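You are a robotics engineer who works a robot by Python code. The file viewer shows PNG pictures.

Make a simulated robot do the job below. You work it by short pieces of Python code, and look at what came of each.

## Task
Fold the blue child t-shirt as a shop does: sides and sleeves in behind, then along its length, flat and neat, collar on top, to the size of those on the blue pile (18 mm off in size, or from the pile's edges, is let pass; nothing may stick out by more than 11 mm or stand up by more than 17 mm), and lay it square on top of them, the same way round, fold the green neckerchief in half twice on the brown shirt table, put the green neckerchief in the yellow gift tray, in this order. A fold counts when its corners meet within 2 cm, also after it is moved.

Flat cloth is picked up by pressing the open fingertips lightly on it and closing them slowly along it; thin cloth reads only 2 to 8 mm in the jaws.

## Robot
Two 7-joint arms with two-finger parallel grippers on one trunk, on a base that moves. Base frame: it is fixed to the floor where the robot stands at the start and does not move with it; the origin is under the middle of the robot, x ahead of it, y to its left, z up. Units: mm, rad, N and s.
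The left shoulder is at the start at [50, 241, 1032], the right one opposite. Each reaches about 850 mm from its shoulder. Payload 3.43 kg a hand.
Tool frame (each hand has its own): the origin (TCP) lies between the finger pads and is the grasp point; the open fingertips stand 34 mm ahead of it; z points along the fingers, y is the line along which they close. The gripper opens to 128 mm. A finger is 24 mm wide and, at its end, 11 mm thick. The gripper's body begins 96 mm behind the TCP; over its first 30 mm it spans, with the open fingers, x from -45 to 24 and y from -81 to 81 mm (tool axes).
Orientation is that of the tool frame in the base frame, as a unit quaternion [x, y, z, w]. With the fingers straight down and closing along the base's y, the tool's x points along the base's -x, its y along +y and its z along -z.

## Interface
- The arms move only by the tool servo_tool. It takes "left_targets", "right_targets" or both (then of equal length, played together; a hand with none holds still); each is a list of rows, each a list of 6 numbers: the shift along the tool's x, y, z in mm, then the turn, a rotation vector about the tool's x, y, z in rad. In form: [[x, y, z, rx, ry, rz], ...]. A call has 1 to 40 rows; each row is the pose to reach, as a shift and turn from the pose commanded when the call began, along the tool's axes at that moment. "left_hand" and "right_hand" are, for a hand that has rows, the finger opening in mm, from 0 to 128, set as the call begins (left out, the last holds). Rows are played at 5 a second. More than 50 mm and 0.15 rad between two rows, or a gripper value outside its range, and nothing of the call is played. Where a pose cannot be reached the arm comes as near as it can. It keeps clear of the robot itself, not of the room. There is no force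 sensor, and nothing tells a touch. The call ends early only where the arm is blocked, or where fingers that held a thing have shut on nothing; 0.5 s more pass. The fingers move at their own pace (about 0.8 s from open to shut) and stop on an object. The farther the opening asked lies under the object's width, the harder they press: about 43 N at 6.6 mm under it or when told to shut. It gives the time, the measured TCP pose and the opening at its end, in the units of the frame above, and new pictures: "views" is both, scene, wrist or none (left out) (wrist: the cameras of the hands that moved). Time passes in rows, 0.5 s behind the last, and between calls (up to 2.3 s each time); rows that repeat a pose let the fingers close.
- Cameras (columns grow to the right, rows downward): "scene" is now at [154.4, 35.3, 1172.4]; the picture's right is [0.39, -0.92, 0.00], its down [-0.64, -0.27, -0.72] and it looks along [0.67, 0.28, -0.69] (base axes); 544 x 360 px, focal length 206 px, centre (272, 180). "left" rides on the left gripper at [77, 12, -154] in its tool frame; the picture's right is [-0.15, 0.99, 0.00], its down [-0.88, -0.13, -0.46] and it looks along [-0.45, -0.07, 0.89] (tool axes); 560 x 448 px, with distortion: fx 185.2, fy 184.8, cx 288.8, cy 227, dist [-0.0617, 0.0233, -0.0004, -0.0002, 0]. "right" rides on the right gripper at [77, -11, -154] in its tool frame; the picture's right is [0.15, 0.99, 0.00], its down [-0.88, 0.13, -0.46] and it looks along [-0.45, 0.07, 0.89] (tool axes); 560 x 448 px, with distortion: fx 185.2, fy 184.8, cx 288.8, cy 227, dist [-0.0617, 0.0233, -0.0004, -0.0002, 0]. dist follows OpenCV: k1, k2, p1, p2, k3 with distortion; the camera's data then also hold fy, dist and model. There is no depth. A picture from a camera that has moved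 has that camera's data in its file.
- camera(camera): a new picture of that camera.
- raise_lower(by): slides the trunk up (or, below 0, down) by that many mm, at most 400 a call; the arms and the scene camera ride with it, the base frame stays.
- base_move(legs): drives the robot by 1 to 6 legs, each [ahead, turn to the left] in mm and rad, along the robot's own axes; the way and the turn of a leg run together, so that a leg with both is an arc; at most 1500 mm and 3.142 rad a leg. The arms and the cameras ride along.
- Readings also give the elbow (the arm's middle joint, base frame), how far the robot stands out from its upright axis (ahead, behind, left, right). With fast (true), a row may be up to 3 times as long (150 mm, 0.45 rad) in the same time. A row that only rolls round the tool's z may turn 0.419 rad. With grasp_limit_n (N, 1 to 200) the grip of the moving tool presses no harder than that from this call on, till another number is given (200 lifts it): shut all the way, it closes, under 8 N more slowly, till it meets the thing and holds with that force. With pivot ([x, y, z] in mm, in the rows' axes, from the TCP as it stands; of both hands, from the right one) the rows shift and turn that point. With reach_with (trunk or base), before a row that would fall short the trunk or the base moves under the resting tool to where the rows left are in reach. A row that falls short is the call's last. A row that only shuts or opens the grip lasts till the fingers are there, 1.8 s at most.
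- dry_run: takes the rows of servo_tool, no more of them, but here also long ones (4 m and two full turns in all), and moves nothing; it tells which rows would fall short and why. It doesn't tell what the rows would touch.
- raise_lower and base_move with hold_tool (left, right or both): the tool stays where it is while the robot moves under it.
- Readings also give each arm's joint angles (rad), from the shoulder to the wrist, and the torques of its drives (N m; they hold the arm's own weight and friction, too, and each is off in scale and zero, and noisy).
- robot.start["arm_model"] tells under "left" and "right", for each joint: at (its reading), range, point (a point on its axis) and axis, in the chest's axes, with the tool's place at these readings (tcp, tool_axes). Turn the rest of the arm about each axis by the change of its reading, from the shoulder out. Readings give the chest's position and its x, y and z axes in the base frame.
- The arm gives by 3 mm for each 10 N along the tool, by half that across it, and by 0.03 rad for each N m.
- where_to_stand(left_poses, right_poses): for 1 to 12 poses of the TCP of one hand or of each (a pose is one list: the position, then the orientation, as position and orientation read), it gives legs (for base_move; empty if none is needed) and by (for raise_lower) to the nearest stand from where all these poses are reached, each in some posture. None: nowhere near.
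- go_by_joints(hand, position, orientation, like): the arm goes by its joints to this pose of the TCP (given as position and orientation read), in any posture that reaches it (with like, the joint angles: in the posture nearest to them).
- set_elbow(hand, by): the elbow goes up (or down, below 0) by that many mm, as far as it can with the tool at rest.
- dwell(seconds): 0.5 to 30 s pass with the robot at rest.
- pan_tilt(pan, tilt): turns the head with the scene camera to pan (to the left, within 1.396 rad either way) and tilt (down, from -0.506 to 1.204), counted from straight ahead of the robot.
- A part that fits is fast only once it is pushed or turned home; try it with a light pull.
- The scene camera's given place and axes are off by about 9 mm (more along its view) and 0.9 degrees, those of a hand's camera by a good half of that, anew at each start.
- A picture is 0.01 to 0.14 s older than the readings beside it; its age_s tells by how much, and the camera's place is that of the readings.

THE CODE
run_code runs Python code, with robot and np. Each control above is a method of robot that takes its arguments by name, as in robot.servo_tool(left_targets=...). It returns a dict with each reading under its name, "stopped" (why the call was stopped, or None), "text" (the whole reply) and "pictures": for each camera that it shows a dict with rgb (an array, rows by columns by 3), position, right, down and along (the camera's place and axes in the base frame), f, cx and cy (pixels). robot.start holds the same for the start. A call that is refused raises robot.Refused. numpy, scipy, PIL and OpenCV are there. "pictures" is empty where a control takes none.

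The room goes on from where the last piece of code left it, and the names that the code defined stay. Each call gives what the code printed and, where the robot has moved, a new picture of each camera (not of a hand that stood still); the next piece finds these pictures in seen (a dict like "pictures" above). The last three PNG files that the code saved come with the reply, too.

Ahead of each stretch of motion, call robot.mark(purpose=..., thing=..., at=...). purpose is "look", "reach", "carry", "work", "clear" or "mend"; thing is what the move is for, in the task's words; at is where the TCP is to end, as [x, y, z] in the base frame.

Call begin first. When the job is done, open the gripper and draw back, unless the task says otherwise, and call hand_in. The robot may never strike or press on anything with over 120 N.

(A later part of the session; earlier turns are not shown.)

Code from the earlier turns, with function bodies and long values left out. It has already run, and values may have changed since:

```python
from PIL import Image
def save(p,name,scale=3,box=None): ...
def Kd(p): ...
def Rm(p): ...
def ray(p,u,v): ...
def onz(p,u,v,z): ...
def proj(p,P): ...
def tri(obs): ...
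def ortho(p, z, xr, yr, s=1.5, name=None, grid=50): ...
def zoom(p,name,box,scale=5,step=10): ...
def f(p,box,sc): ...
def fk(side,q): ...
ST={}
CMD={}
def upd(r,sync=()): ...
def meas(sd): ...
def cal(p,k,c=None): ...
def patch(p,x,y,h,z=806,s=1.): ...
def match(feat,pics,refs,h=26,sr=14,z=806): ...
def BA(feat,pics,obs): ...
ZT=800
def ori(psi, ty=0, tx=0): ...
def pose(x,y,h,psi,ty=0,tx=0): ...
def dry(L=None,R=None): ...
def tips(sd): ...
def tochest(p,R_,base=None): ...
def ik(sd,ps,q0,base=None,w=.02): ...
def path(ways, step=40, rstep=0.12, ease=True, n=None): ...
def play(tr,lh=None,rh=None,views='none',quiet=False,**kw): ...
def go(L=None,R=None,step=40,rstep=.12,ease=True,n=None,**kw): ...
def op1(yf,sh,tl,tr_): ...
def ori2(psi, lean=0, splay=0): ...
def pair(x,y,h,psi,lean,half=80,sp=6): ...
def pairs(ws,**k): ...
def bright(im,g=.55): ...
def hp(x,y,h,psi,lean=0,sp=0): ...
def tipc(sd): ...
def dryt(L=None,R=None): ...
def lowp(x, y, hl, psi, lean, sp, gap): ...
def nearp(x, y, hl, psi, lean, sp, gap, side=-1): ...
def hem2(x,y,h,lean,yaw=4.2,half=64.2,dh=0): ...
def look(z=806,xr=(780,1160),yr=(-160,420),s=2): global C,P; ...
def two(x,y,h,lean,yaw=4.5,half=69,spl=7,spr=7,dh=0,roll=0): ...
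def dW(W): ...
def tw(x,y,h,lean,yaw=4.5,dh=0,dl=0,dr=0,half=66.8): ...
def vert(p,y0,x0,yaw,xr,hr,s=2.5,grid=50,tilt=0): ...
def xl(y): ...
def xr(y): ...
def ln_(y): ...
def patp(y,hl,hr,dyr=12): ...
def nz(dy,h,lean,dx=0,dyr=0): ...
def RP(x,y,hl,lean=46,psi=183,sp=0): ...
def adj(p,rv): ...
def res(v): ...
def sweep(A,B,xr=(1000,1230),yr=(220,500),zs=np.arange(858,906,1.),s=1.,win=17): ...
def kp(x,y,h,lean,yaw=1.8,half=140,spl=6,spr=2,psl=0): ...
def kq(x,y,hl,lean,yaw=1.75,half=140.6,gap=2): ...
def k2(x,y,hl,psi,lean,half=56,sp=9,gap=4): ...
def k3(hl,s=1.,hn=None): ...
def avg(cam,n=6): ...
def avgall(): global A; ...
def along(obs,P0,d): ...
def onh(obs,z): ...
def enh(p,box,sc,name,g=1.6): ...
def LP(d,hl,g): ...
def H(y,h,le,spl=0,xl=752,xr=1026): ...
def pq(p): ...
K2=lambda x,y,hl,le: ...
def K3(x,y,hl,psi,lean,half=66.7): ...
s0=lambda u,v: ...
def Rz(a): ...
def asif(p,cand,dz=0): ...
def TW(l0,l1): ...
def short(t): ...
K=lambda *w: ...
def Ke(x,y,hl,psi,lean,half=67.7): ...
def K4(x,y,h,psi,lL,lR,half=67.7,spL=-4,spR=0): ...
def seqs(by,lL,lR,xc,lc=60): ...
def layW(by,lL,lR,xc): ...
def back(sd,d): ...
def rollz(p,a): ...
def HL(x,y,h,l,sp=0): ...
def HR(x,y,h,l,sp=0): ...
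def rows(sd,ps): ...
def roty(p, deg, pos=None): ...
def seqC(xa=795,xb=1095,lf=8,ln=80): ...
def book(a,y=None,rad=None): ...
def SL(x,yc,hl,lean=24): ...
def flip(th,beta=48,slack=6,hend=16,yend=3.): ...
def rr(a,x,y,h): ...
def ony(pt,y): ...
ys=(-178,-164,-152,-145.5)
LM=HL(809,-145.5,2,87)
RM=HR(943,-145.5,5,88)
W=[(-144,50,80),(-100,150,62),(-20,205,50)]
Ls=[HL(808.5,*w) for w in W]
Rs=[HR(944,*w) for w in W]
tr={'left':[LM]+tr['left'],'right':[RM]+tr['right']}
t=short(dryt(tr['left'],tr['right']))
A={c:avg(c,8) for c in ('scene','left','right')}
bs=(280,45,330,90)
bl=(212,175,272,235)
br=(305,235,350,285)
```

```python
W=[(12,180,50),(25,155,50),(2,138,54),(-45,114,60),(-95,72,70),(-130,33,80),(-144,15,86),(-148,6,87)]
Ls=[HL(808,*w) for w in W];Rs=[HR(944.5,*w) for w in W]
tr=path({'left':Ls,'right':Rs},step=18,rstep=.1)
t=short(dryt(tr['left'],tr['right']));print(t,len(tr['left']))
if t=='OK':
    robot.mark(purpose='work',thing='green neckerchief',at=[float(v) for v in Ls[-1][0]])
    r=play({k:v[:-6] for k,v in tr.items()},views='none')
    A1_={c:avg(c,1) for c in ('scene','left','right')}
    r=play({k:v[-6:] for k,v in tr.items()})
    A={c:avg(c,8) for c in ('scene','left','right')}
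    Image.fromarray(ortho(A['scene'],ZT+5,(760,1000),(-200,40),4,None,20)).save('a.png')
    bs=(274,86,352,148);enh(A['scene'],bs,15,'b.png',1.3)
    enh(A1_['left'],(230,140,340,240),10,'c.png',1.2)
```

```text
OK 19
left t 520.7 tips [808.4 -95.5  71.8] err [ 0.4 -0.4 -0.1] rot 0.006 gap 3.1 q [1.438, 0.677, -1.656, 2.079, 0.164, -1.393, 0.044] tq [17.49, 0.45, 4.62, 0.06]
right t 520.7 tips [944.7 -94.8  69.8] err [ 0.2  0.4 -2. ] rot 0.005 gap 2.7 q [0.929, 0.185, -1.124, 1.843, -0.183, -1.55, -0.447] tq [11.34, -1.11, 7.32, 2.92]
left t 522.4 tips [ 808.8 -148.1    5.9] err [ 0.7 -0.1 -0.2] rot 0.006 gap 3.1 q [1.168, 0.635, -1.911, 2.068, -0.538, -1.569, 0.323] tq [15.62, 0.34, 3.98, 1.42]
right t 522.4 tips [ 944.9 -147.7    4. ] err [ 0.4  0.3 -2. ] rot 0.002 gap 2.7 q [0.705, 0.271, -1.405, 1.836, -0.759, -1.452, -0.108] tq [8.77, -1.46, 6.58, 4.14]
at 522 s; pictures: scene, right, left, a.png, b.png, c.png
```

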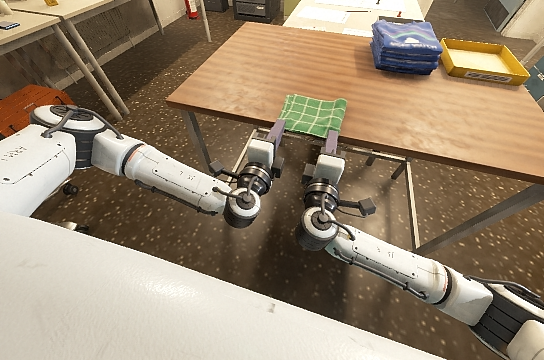

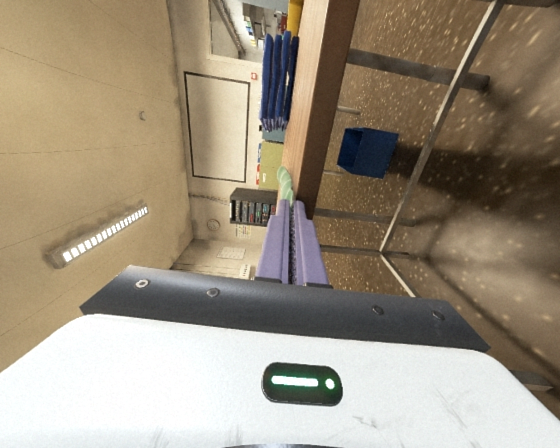

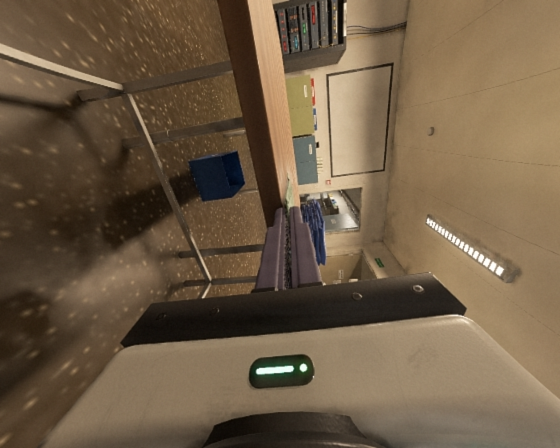

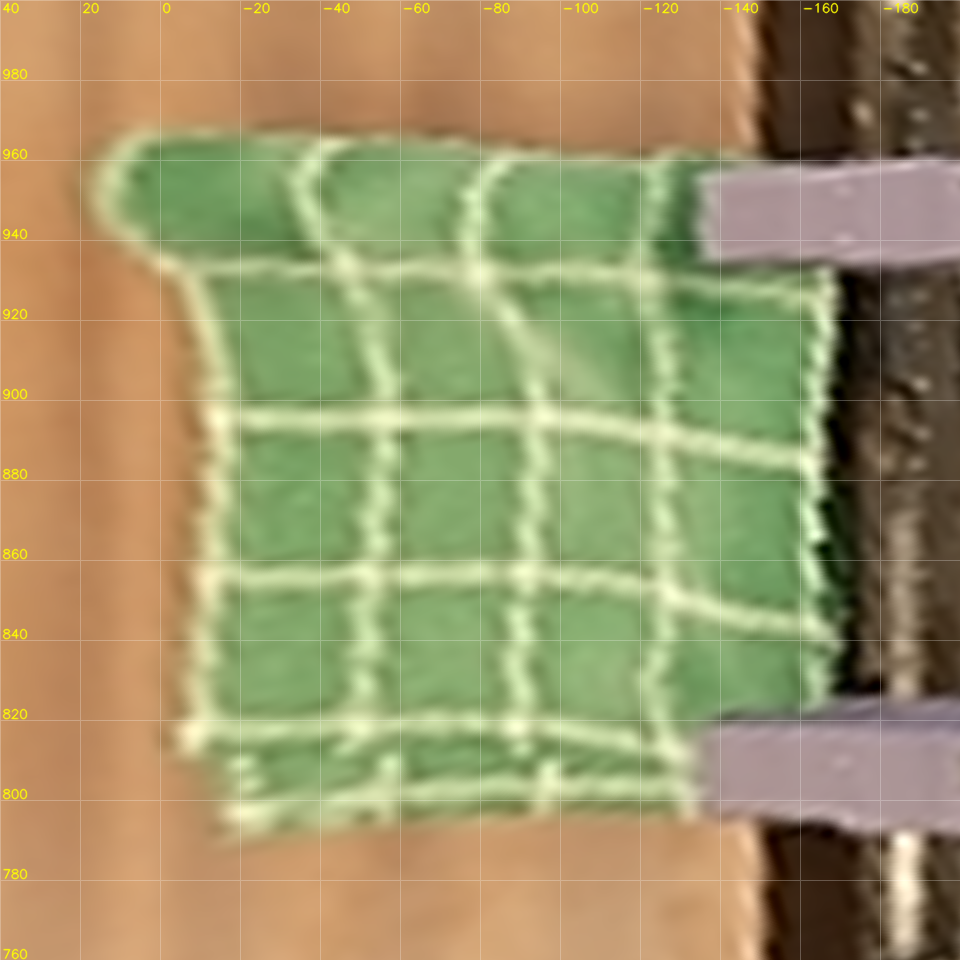

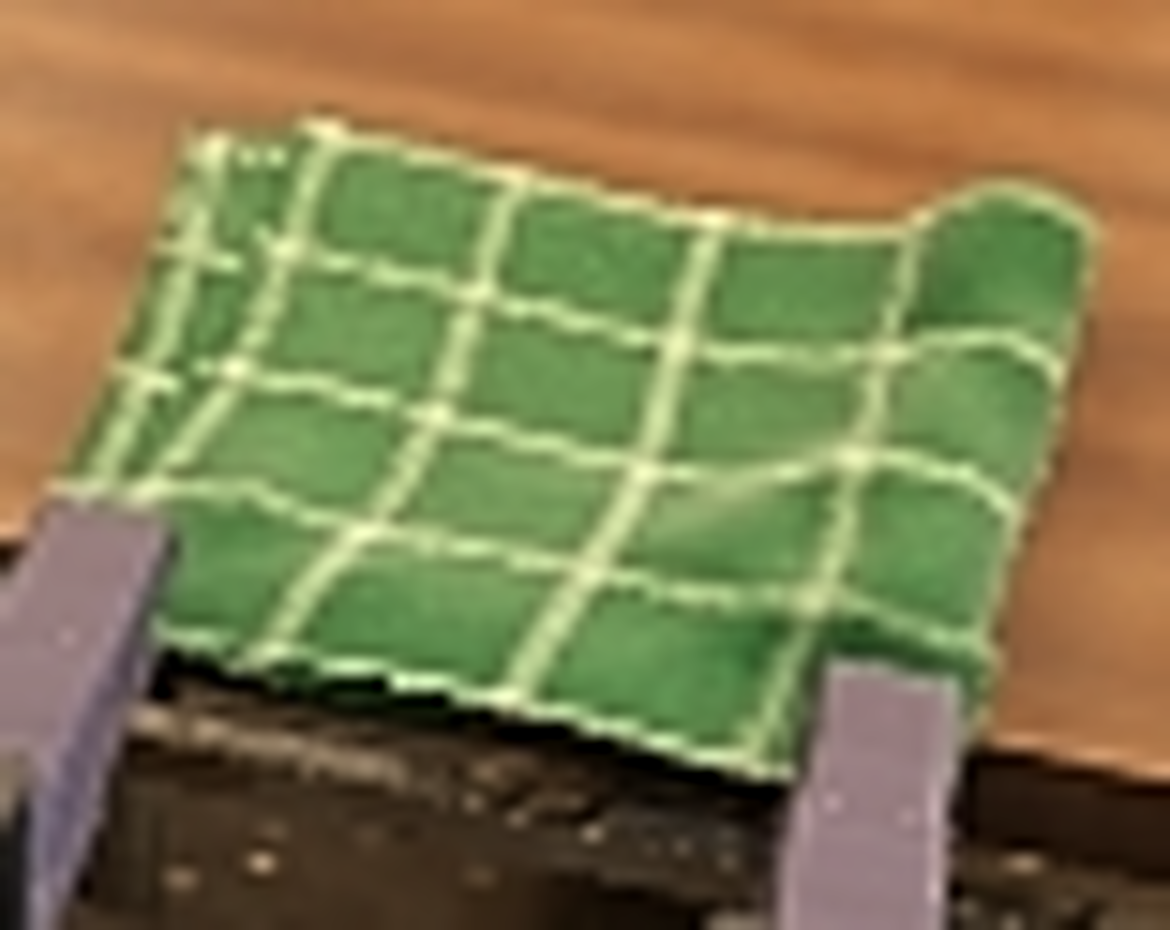

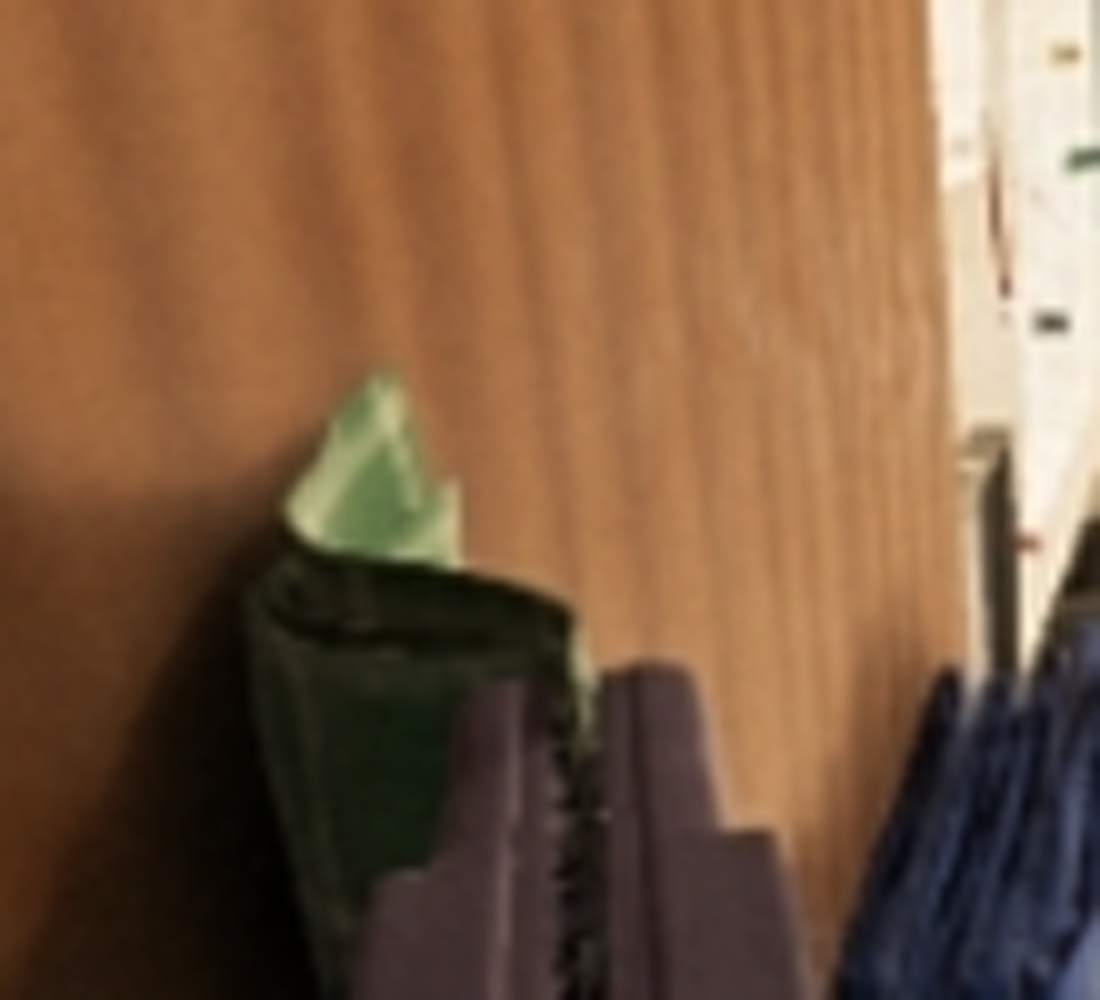

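```python
def PR(x,y,h,l=88.5,a=-90): return rollz(HR(x,y,h,l),np.radians(a))
Rs=[HR(945,-186,5,88),PR(955,-182,35,87,-50),PR(961,-150,48,87),PR(962,-28,46)]
print(np.round(Rs[-1][1],2))
tr=path({'right':Rs},step=36,rstep=.14)
t=short(dryt([CMD['left']]*(len(tr['right'])+1),tr['right']+[PR(962,-28,14)]));print(t,len(tr['right']))
```

```text
[[ 0.    1.    0.  ]
 [ 0.03 -0.    1.  ]
 [ 1.   -0.   -0.03]]
OK 17
at 522 s; pictures: scene
```

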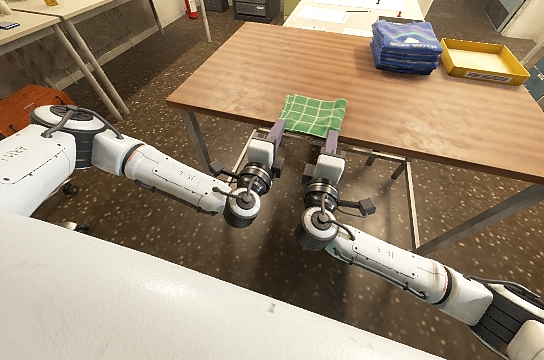

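```python
robot.mark(purpose='work',thing='green neckerchief',at=[962,-59,815])
Rn=CMD['right']
r=play({'right':[Rn]*5+[HR(944.5,y,5,88) for y in (-157,-172,-186)]},rh=22,grasp_limit_n=30,quiet=True)
Rs=[PR(955,-184,35,87,-50),PR(961,-150,48,87),PR(962,-26,40)]
r=go(None,Rs,step=36,rstep=.14,rh=4)
avgall()
Image.fromarray(ortho(A['scene'],ZT+5,(760,1040),(-200,40),3,None,20)).save('a.png')
save(A['right'],'b.png',2);save(A['left'],'c.png',5,(230,140,370,300))
```

```text
right t 529.0 tips [962.1 -24.9  39.3] err [ 0.   1.1 -0.6] rot 0.004 gap 3.5 q [1.171, 0.265, -1.651, 1.525, -0.401, -1.314, -1.379] tq [12.28, -0.25, 7.97, 2.01]
at 529 s; pictures: scene, right, a.png, b.png, c.png
```

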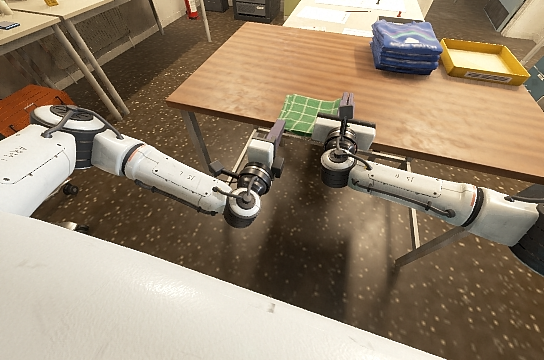

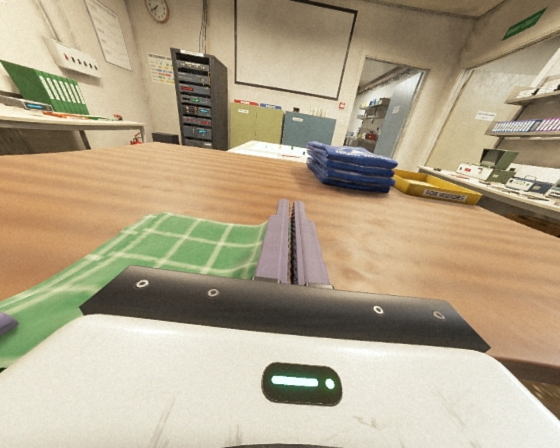

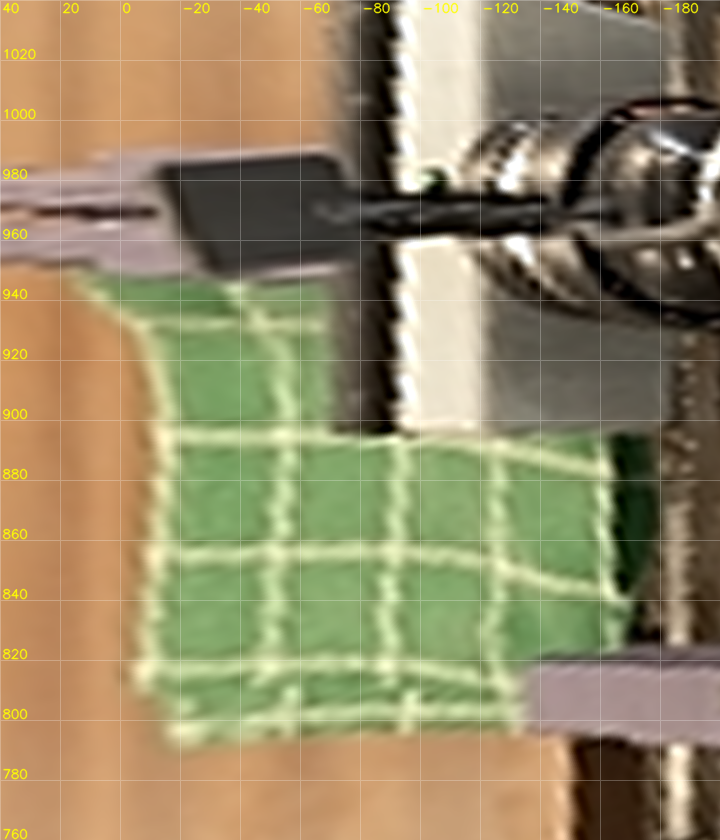

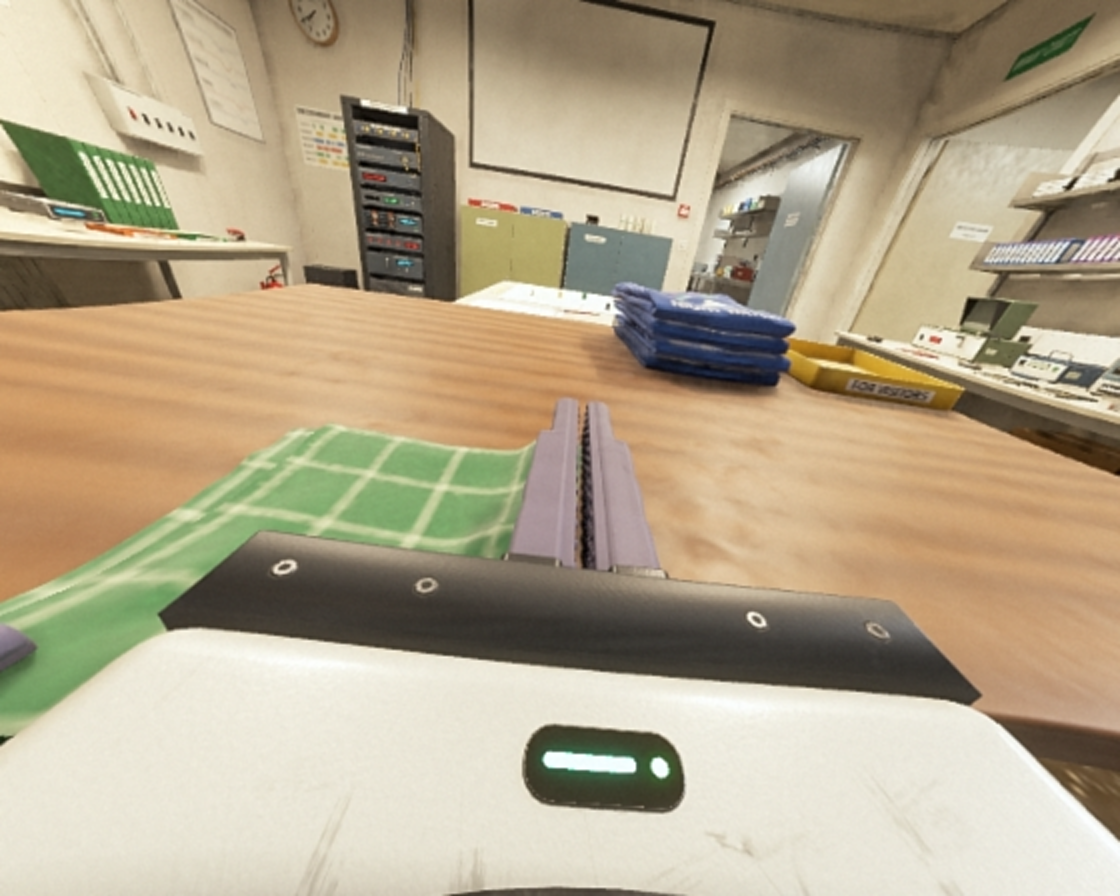

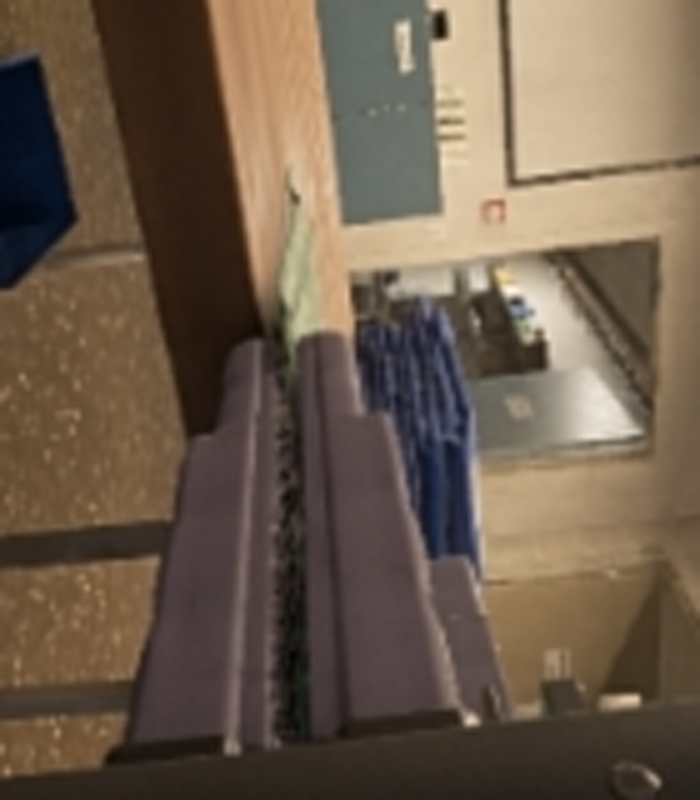

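```python
robot.mark(purpose='work',thing='green neckerchief',at=[961,-63,815])
r=play({'right':[PR(961,-28,33),PR(961,-29,25),PR(961,-29,19),PR(961,-29,16),PR(961,-29,15)]})
print(ST['right_joint torques'])
```

```text
right t 530.5 tips [961.7 -28.4  14.2] err [ 0.6  0.6 -0.7] rot 0.004 gap 3.5 q [1.129, 0.251, -1.672, 1.484, -0.45, -1.307, -1.335] tq [12.11, -0.46, 7.57, 2.17]
[12.11, -0.46, 7.57, 2.17, -0.57, -0.13, -0.03]
at 530 s; pictures: scene, right
```

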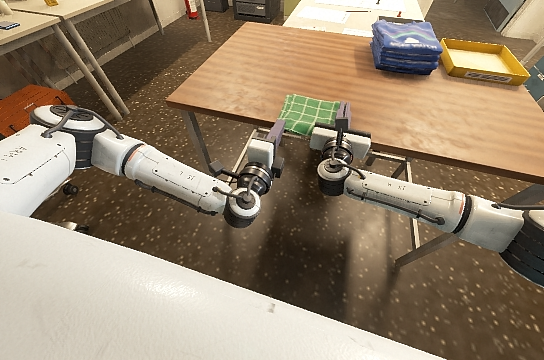

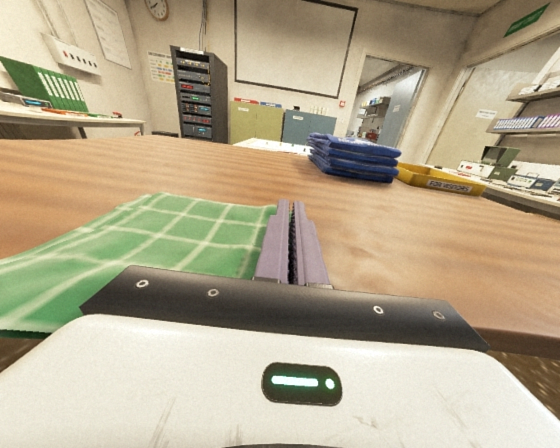

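```python
r=play({'right':[PR(961,-29,14,89),PR(961,-29,13,89.3),PR(961,-29,13,89.3)]})
print(ST['right_joint torques'])
avgall()
Image.fromarray(np.hstack([ortho(A[c],ZT+5,(760,1040),(-200,40),3,None,20) for c in ('scene','right')])).save('a.png')
```

```text
right t 531.5 tips [961.1 -28.4  14. ] err [0.  0.6 1.2] rot 0.007 gap 3.5 q [1.124, 0.248, -1.676, 1.475, -0.469, -1.306, -1.321] tq [10.08, -0.41, 5.62, 1.97]
[10.08, -0.41, 5.62, 1.97, -0.35, 0.0, 0.01]
at 531 s; pictures: scene, right, a.png
```

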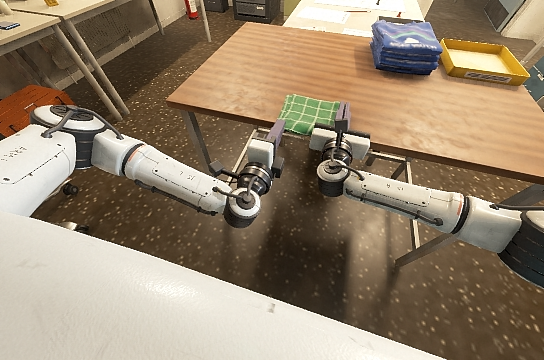

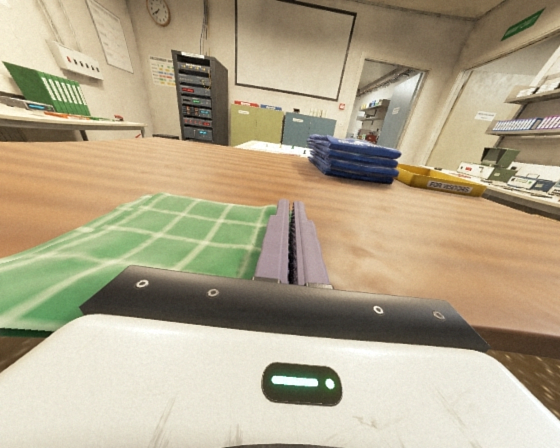

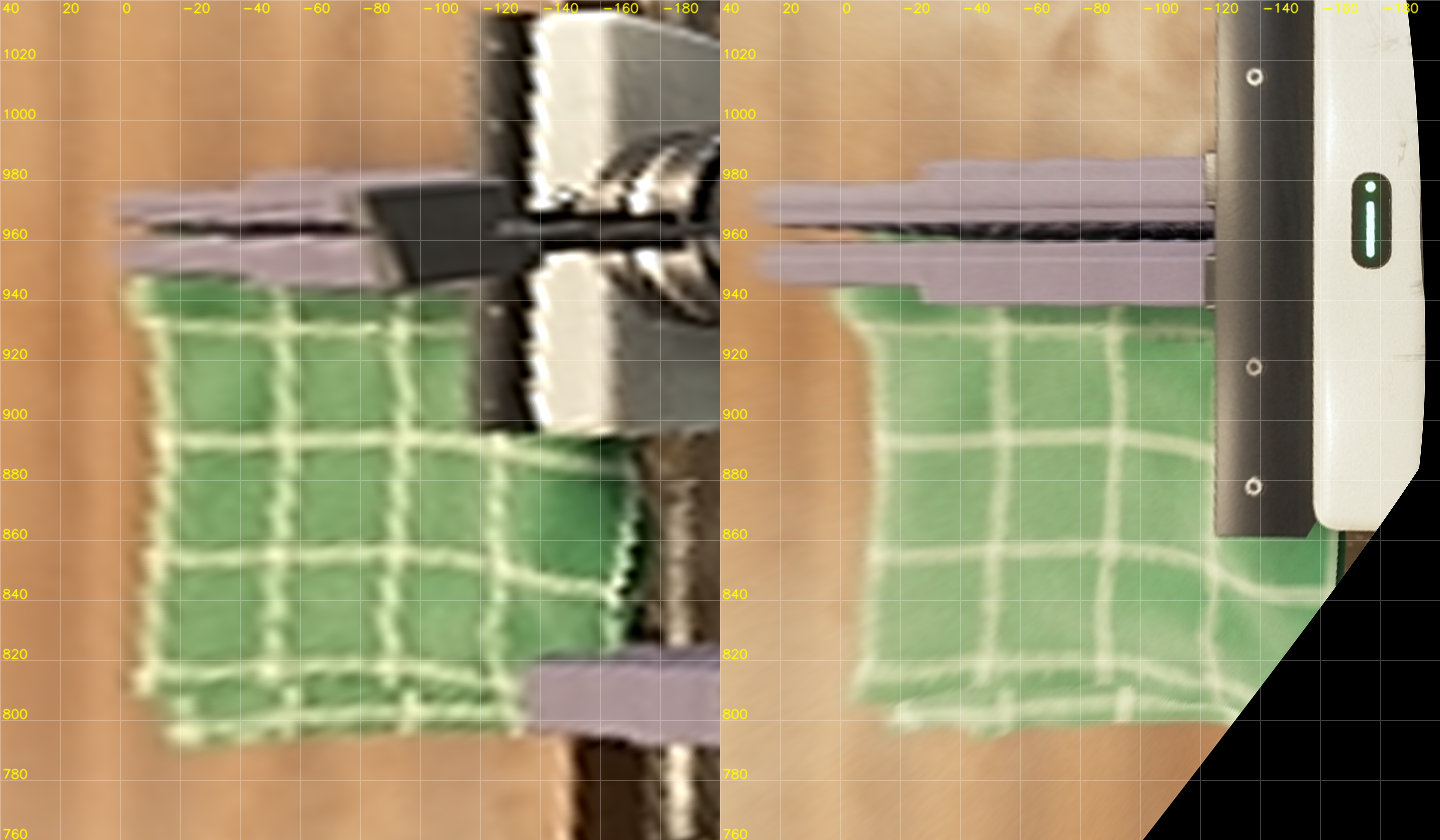

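```python
robot.mark(purpose='clear',thing='green neckerchief',at=[961,-140,856])
r=go(None,[PR(961,-31,34),PR(961,-70,50,87),PR(961,-108,54,86)],step=24)
A={c:avg(c,6) for c in ('scene','left','right')}
Image.fromarray(np.hstack([ortho(A[c],ZT+5,(760,1040),(-200,40),3,None,20) for c in ('scene','right')])).save('a.png')
enh(A['right'],(140,170,320,290),7,'b.png',1.5)
```

```text
right t 533.2 tips [ 961.5 -107.1   53. ] err [ 0.5  0.9 -1.1] rot 0.003 gap 3.5 q [1.15, 0.33, -1.66, 1.862, -0.38, -1.562, -1.48] tq [10.6, -0.65, 7.6, 2.17]
at 533 s; pictures: scene, right, a.png, b.png
```

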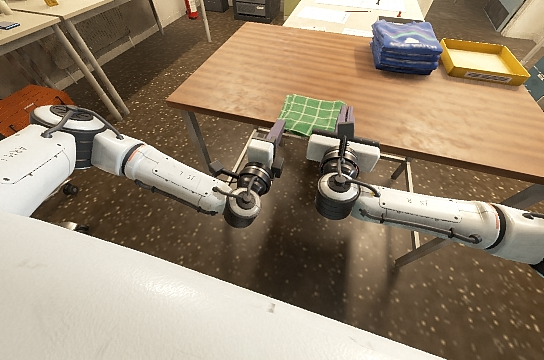

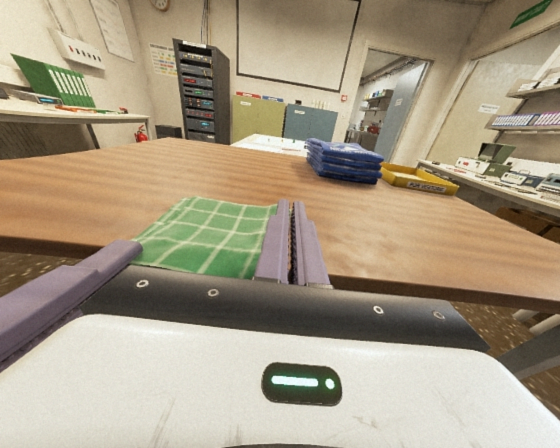

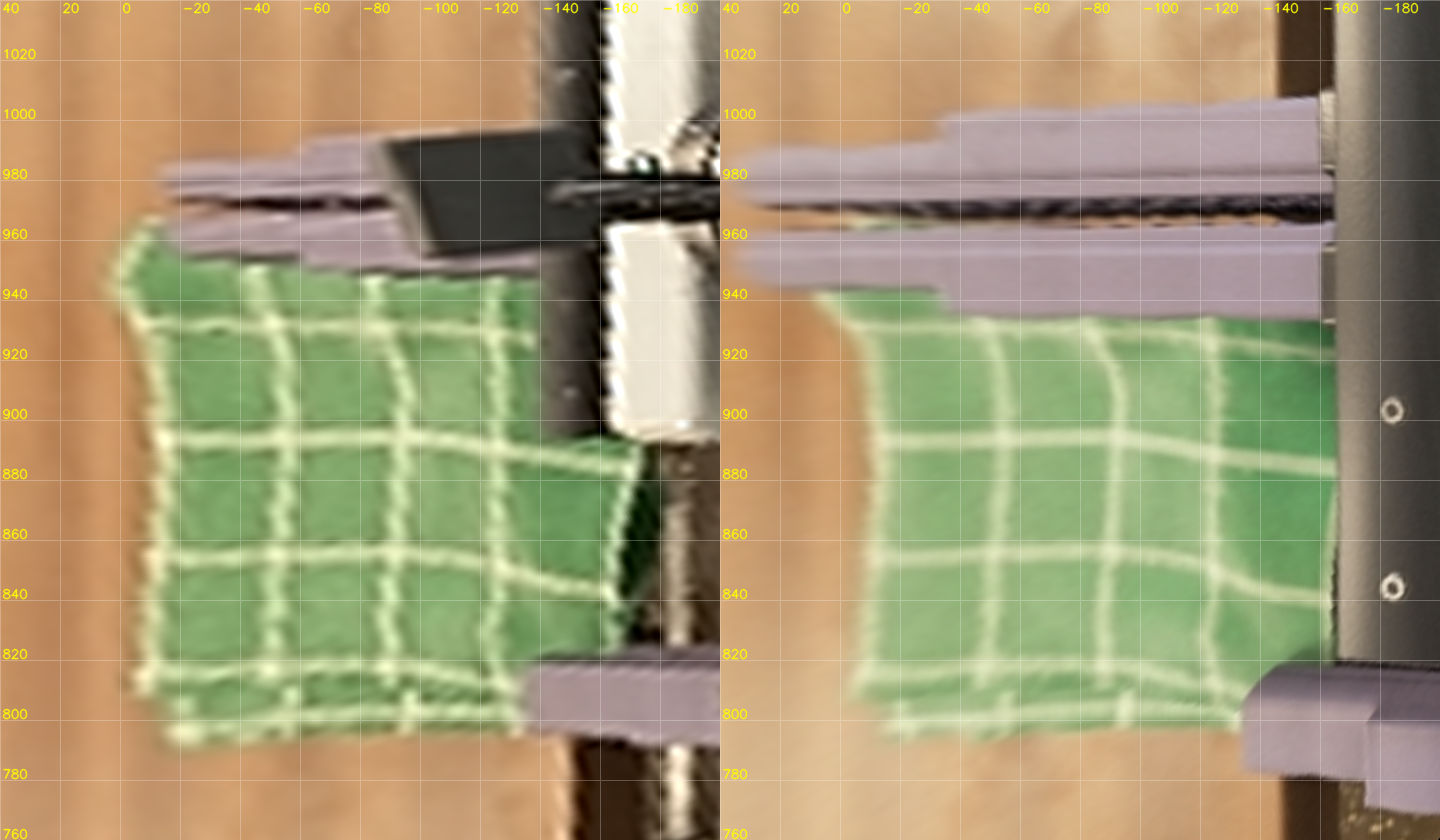

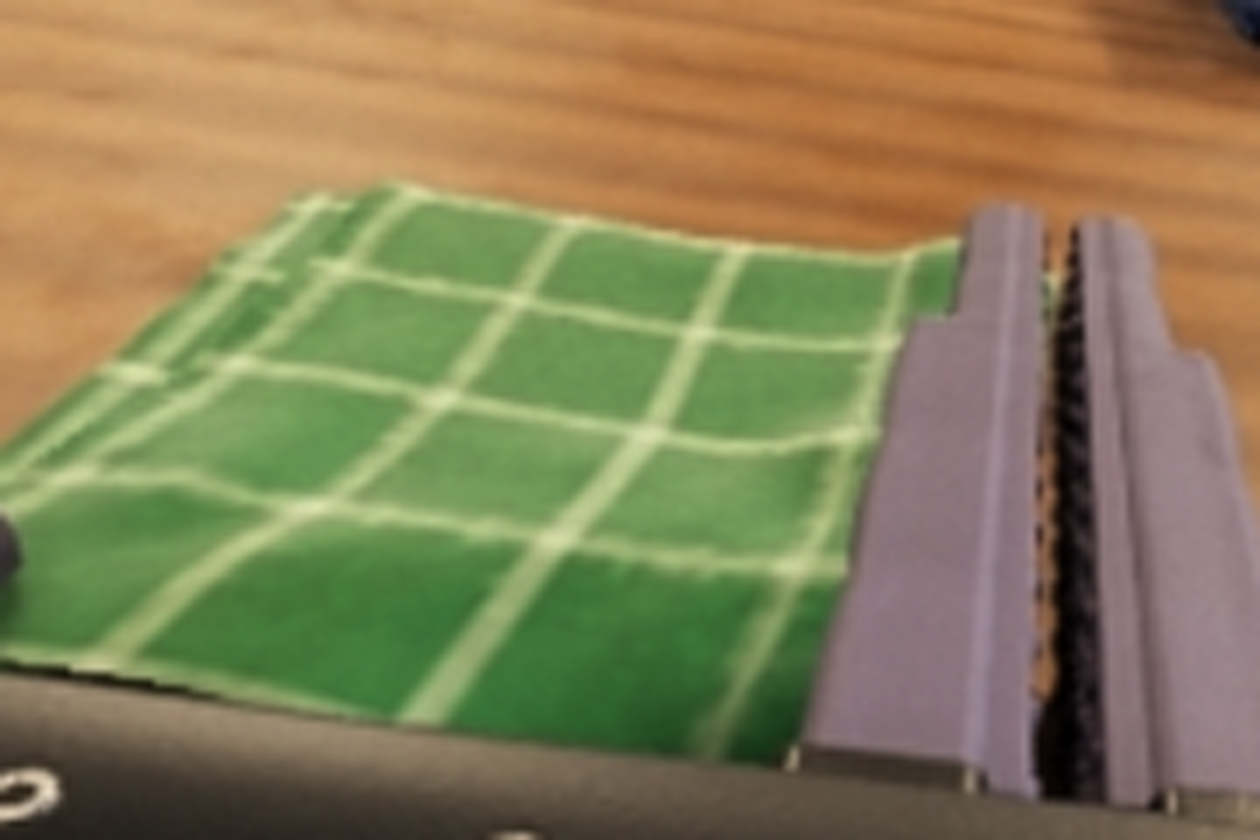

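```python
robot.mark(purpose='reach',thing='green neckerchief',at=[945,-180,803])
r=go(None,[PR(960,-160,48,87,-80),PR(952,-187,28,87,-40),HR(945,-185,2,88)],step=34,rstep=.14,rh=48)
A={c:avg(c,6) for c in ('scene','left','right')}
save(A['right'],'a.png',6,(220,130,360,290));enh(A['scene'],bs,15,'b.png',1.0)
```

```text
right t 536.2 tips [ 944.7 -184.5    0.9] err [-0.3  0.5 -1.1] rot 0.003 gap 48.4 q [0.663, 0.279, -1.47, 1.908, -0.84, -1.536, -0.105] tq [7.87, -2.2, 5.45, 4.48]
at 536 s; pictures: scene, right, a.png, b.png
```

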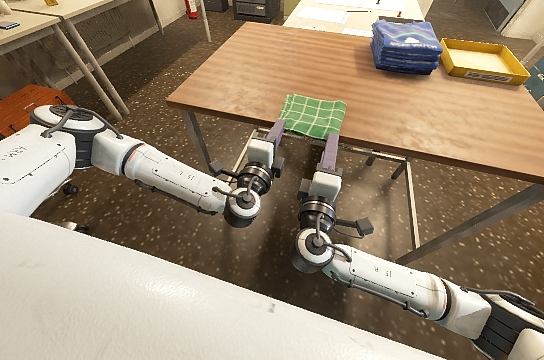

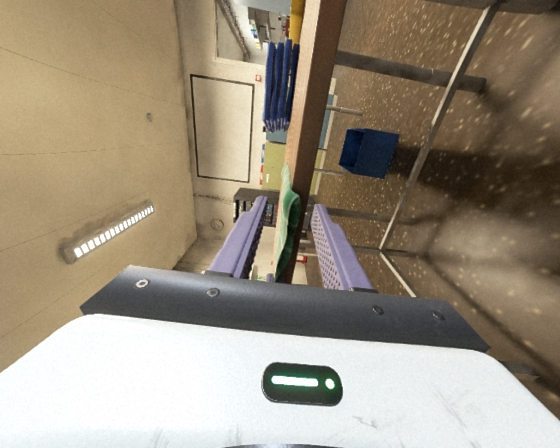

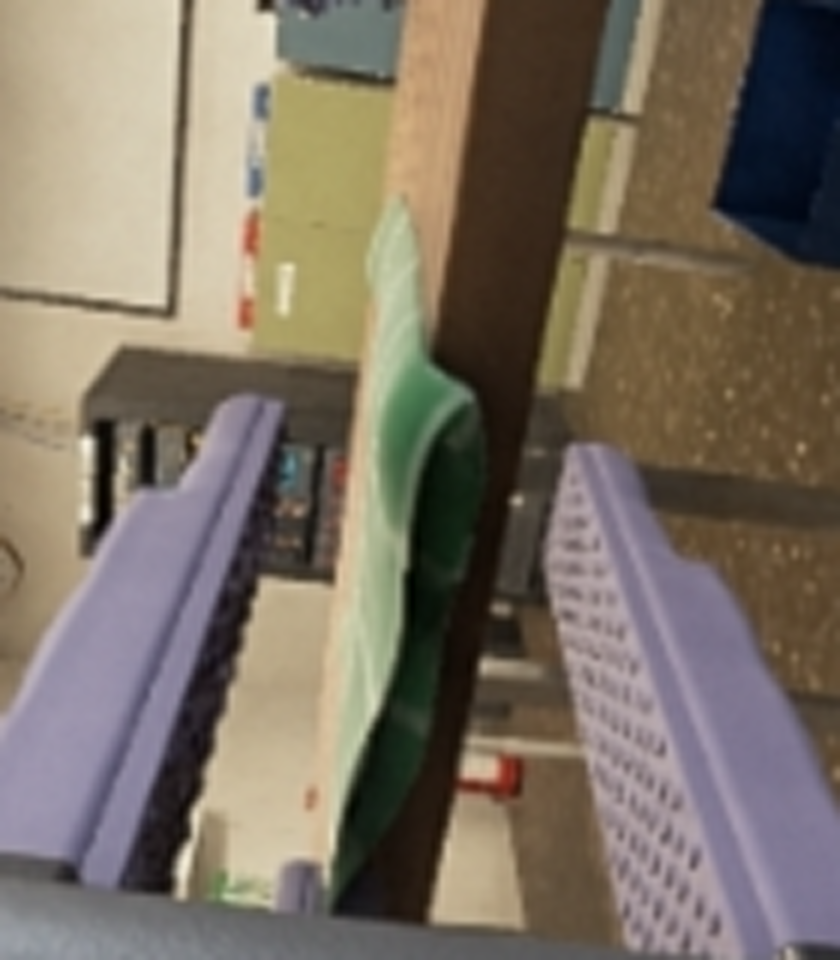

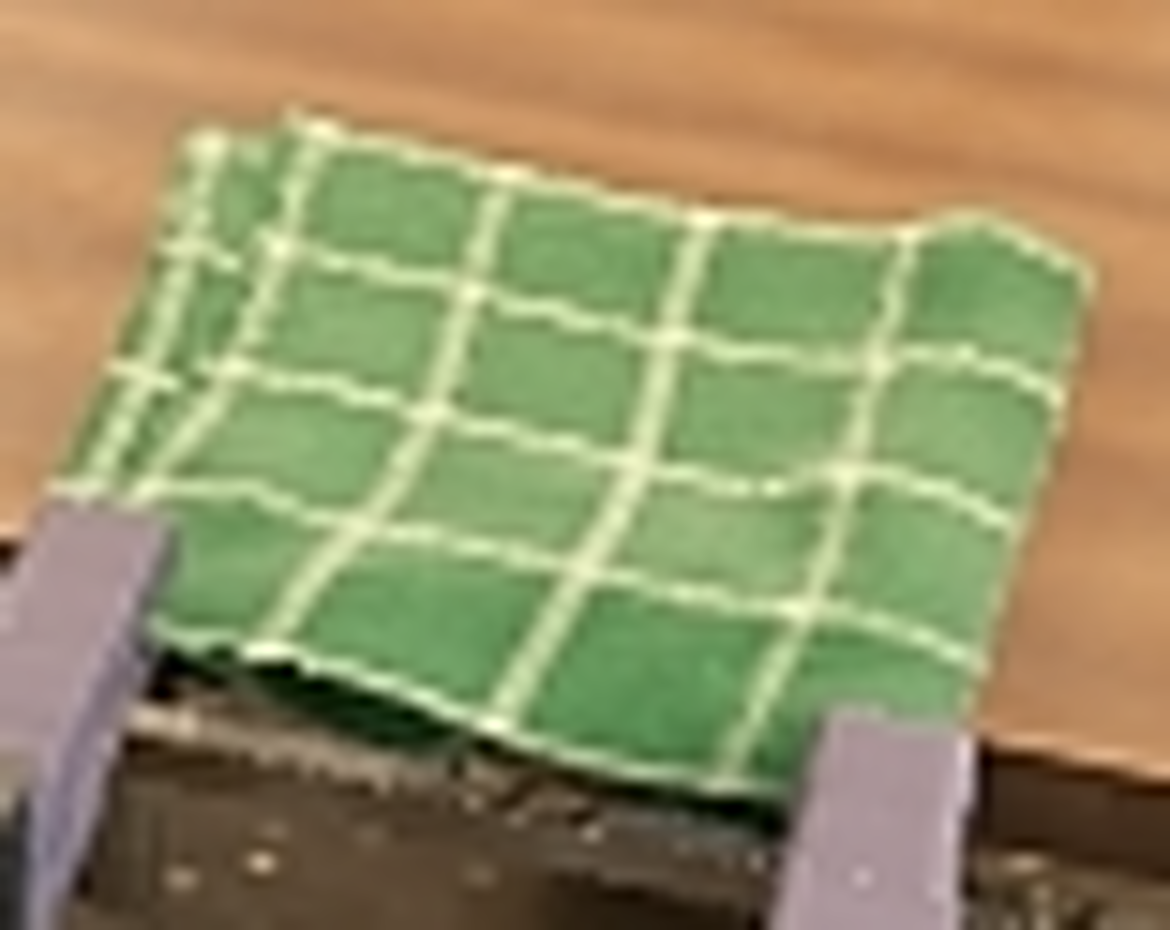

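```python
r=play({'right':[HR(944.5,y,h,88) for y,h in ((-176,1),(-162,0),(-151,0),(-146,1))]},quiet=True)
RM=HR(944.5,-146,4,88)
r=play({'right':[RM]*10},rh=0,grasp_limit_n=20)
W=[(-144,50,80),(-100,150,62),(-50,205,42)]
Ls=[HL(808,*w) for w in W];Rs=[HR(944.5,*w) for w in W]
tr=path({'left':Ls,'right':Rs},step=24,rstep=.11)
if r['right_finger_gap']>5: r=play({'right':[RM]*3})
t=short(dryt(tr['left'],tr['right']));print(t,len(tr['left']))
if t=='OK' and r['right_finger_gap']<5:
    robot.mark(purpose='carry',thing='green neckerchief',at=[float(v) for v in Ls[-1][0]])
    r=play(tr)
```

```text
right t 539.9 tips [ 944.3 -145.1    3.6] err [-0.2  0.9 -0.4] rot 0.003 gap 3.1 q [0.709, 0.265, -1.414, 1.815, -0.782, -1.445, -0.087] tq [8.91, -1.58, 5.9, 4.47]
OK 12
left t 542.9 tips [808.5 -50.4 205.3] err [ 0.6 -0.4  0.2] rot 0.006 gap 3.1 q [1.799, 0.461, -1.346, 1.454, 1.124, -1.506, -0.611] tq [19.99, -0.67, 4.42, -0.59]
right t 542.9 tips [944.4 -49.2 204.7] err [-0.1  0.9 -0.3] rot 0.004 gap 2.7 q [1.443, -0.119, -0.679, 1.204, 0.358, -1.829, -0.867] tq [13.38, -0.07, 4.03, 3.51]
at 543 s; pictures: scene, right, left
```

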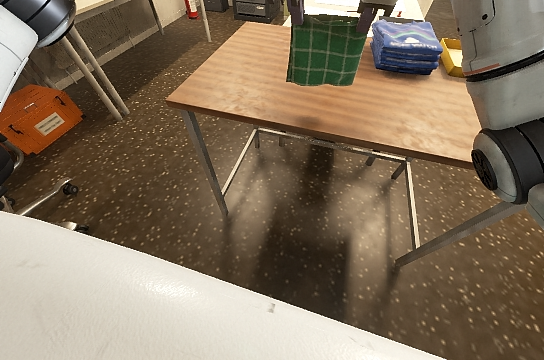

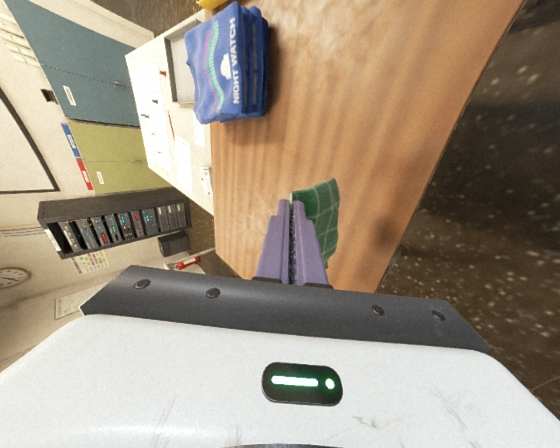

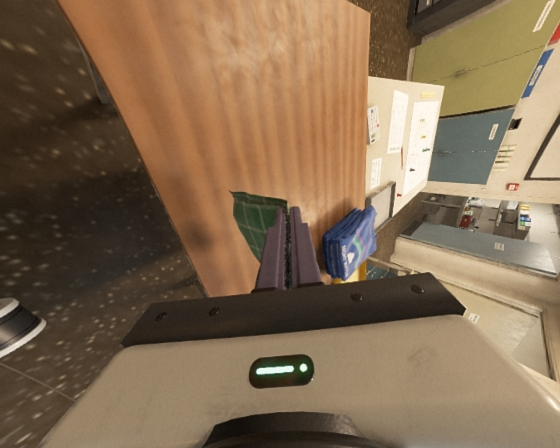

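```python
A={c:avg(c,8) for c in ('scene','left','right')}
enh(A['scene'],(275,5,385,100),10,'a.png',0.8);enh(A['left'],(205,165,305,275),10,'b.png',0.8);enh(A['right'],(275,160,385,290),8,'c.png',0.9)
```

```text
at 544 s; pictures: a.png, b.png, c.png
```

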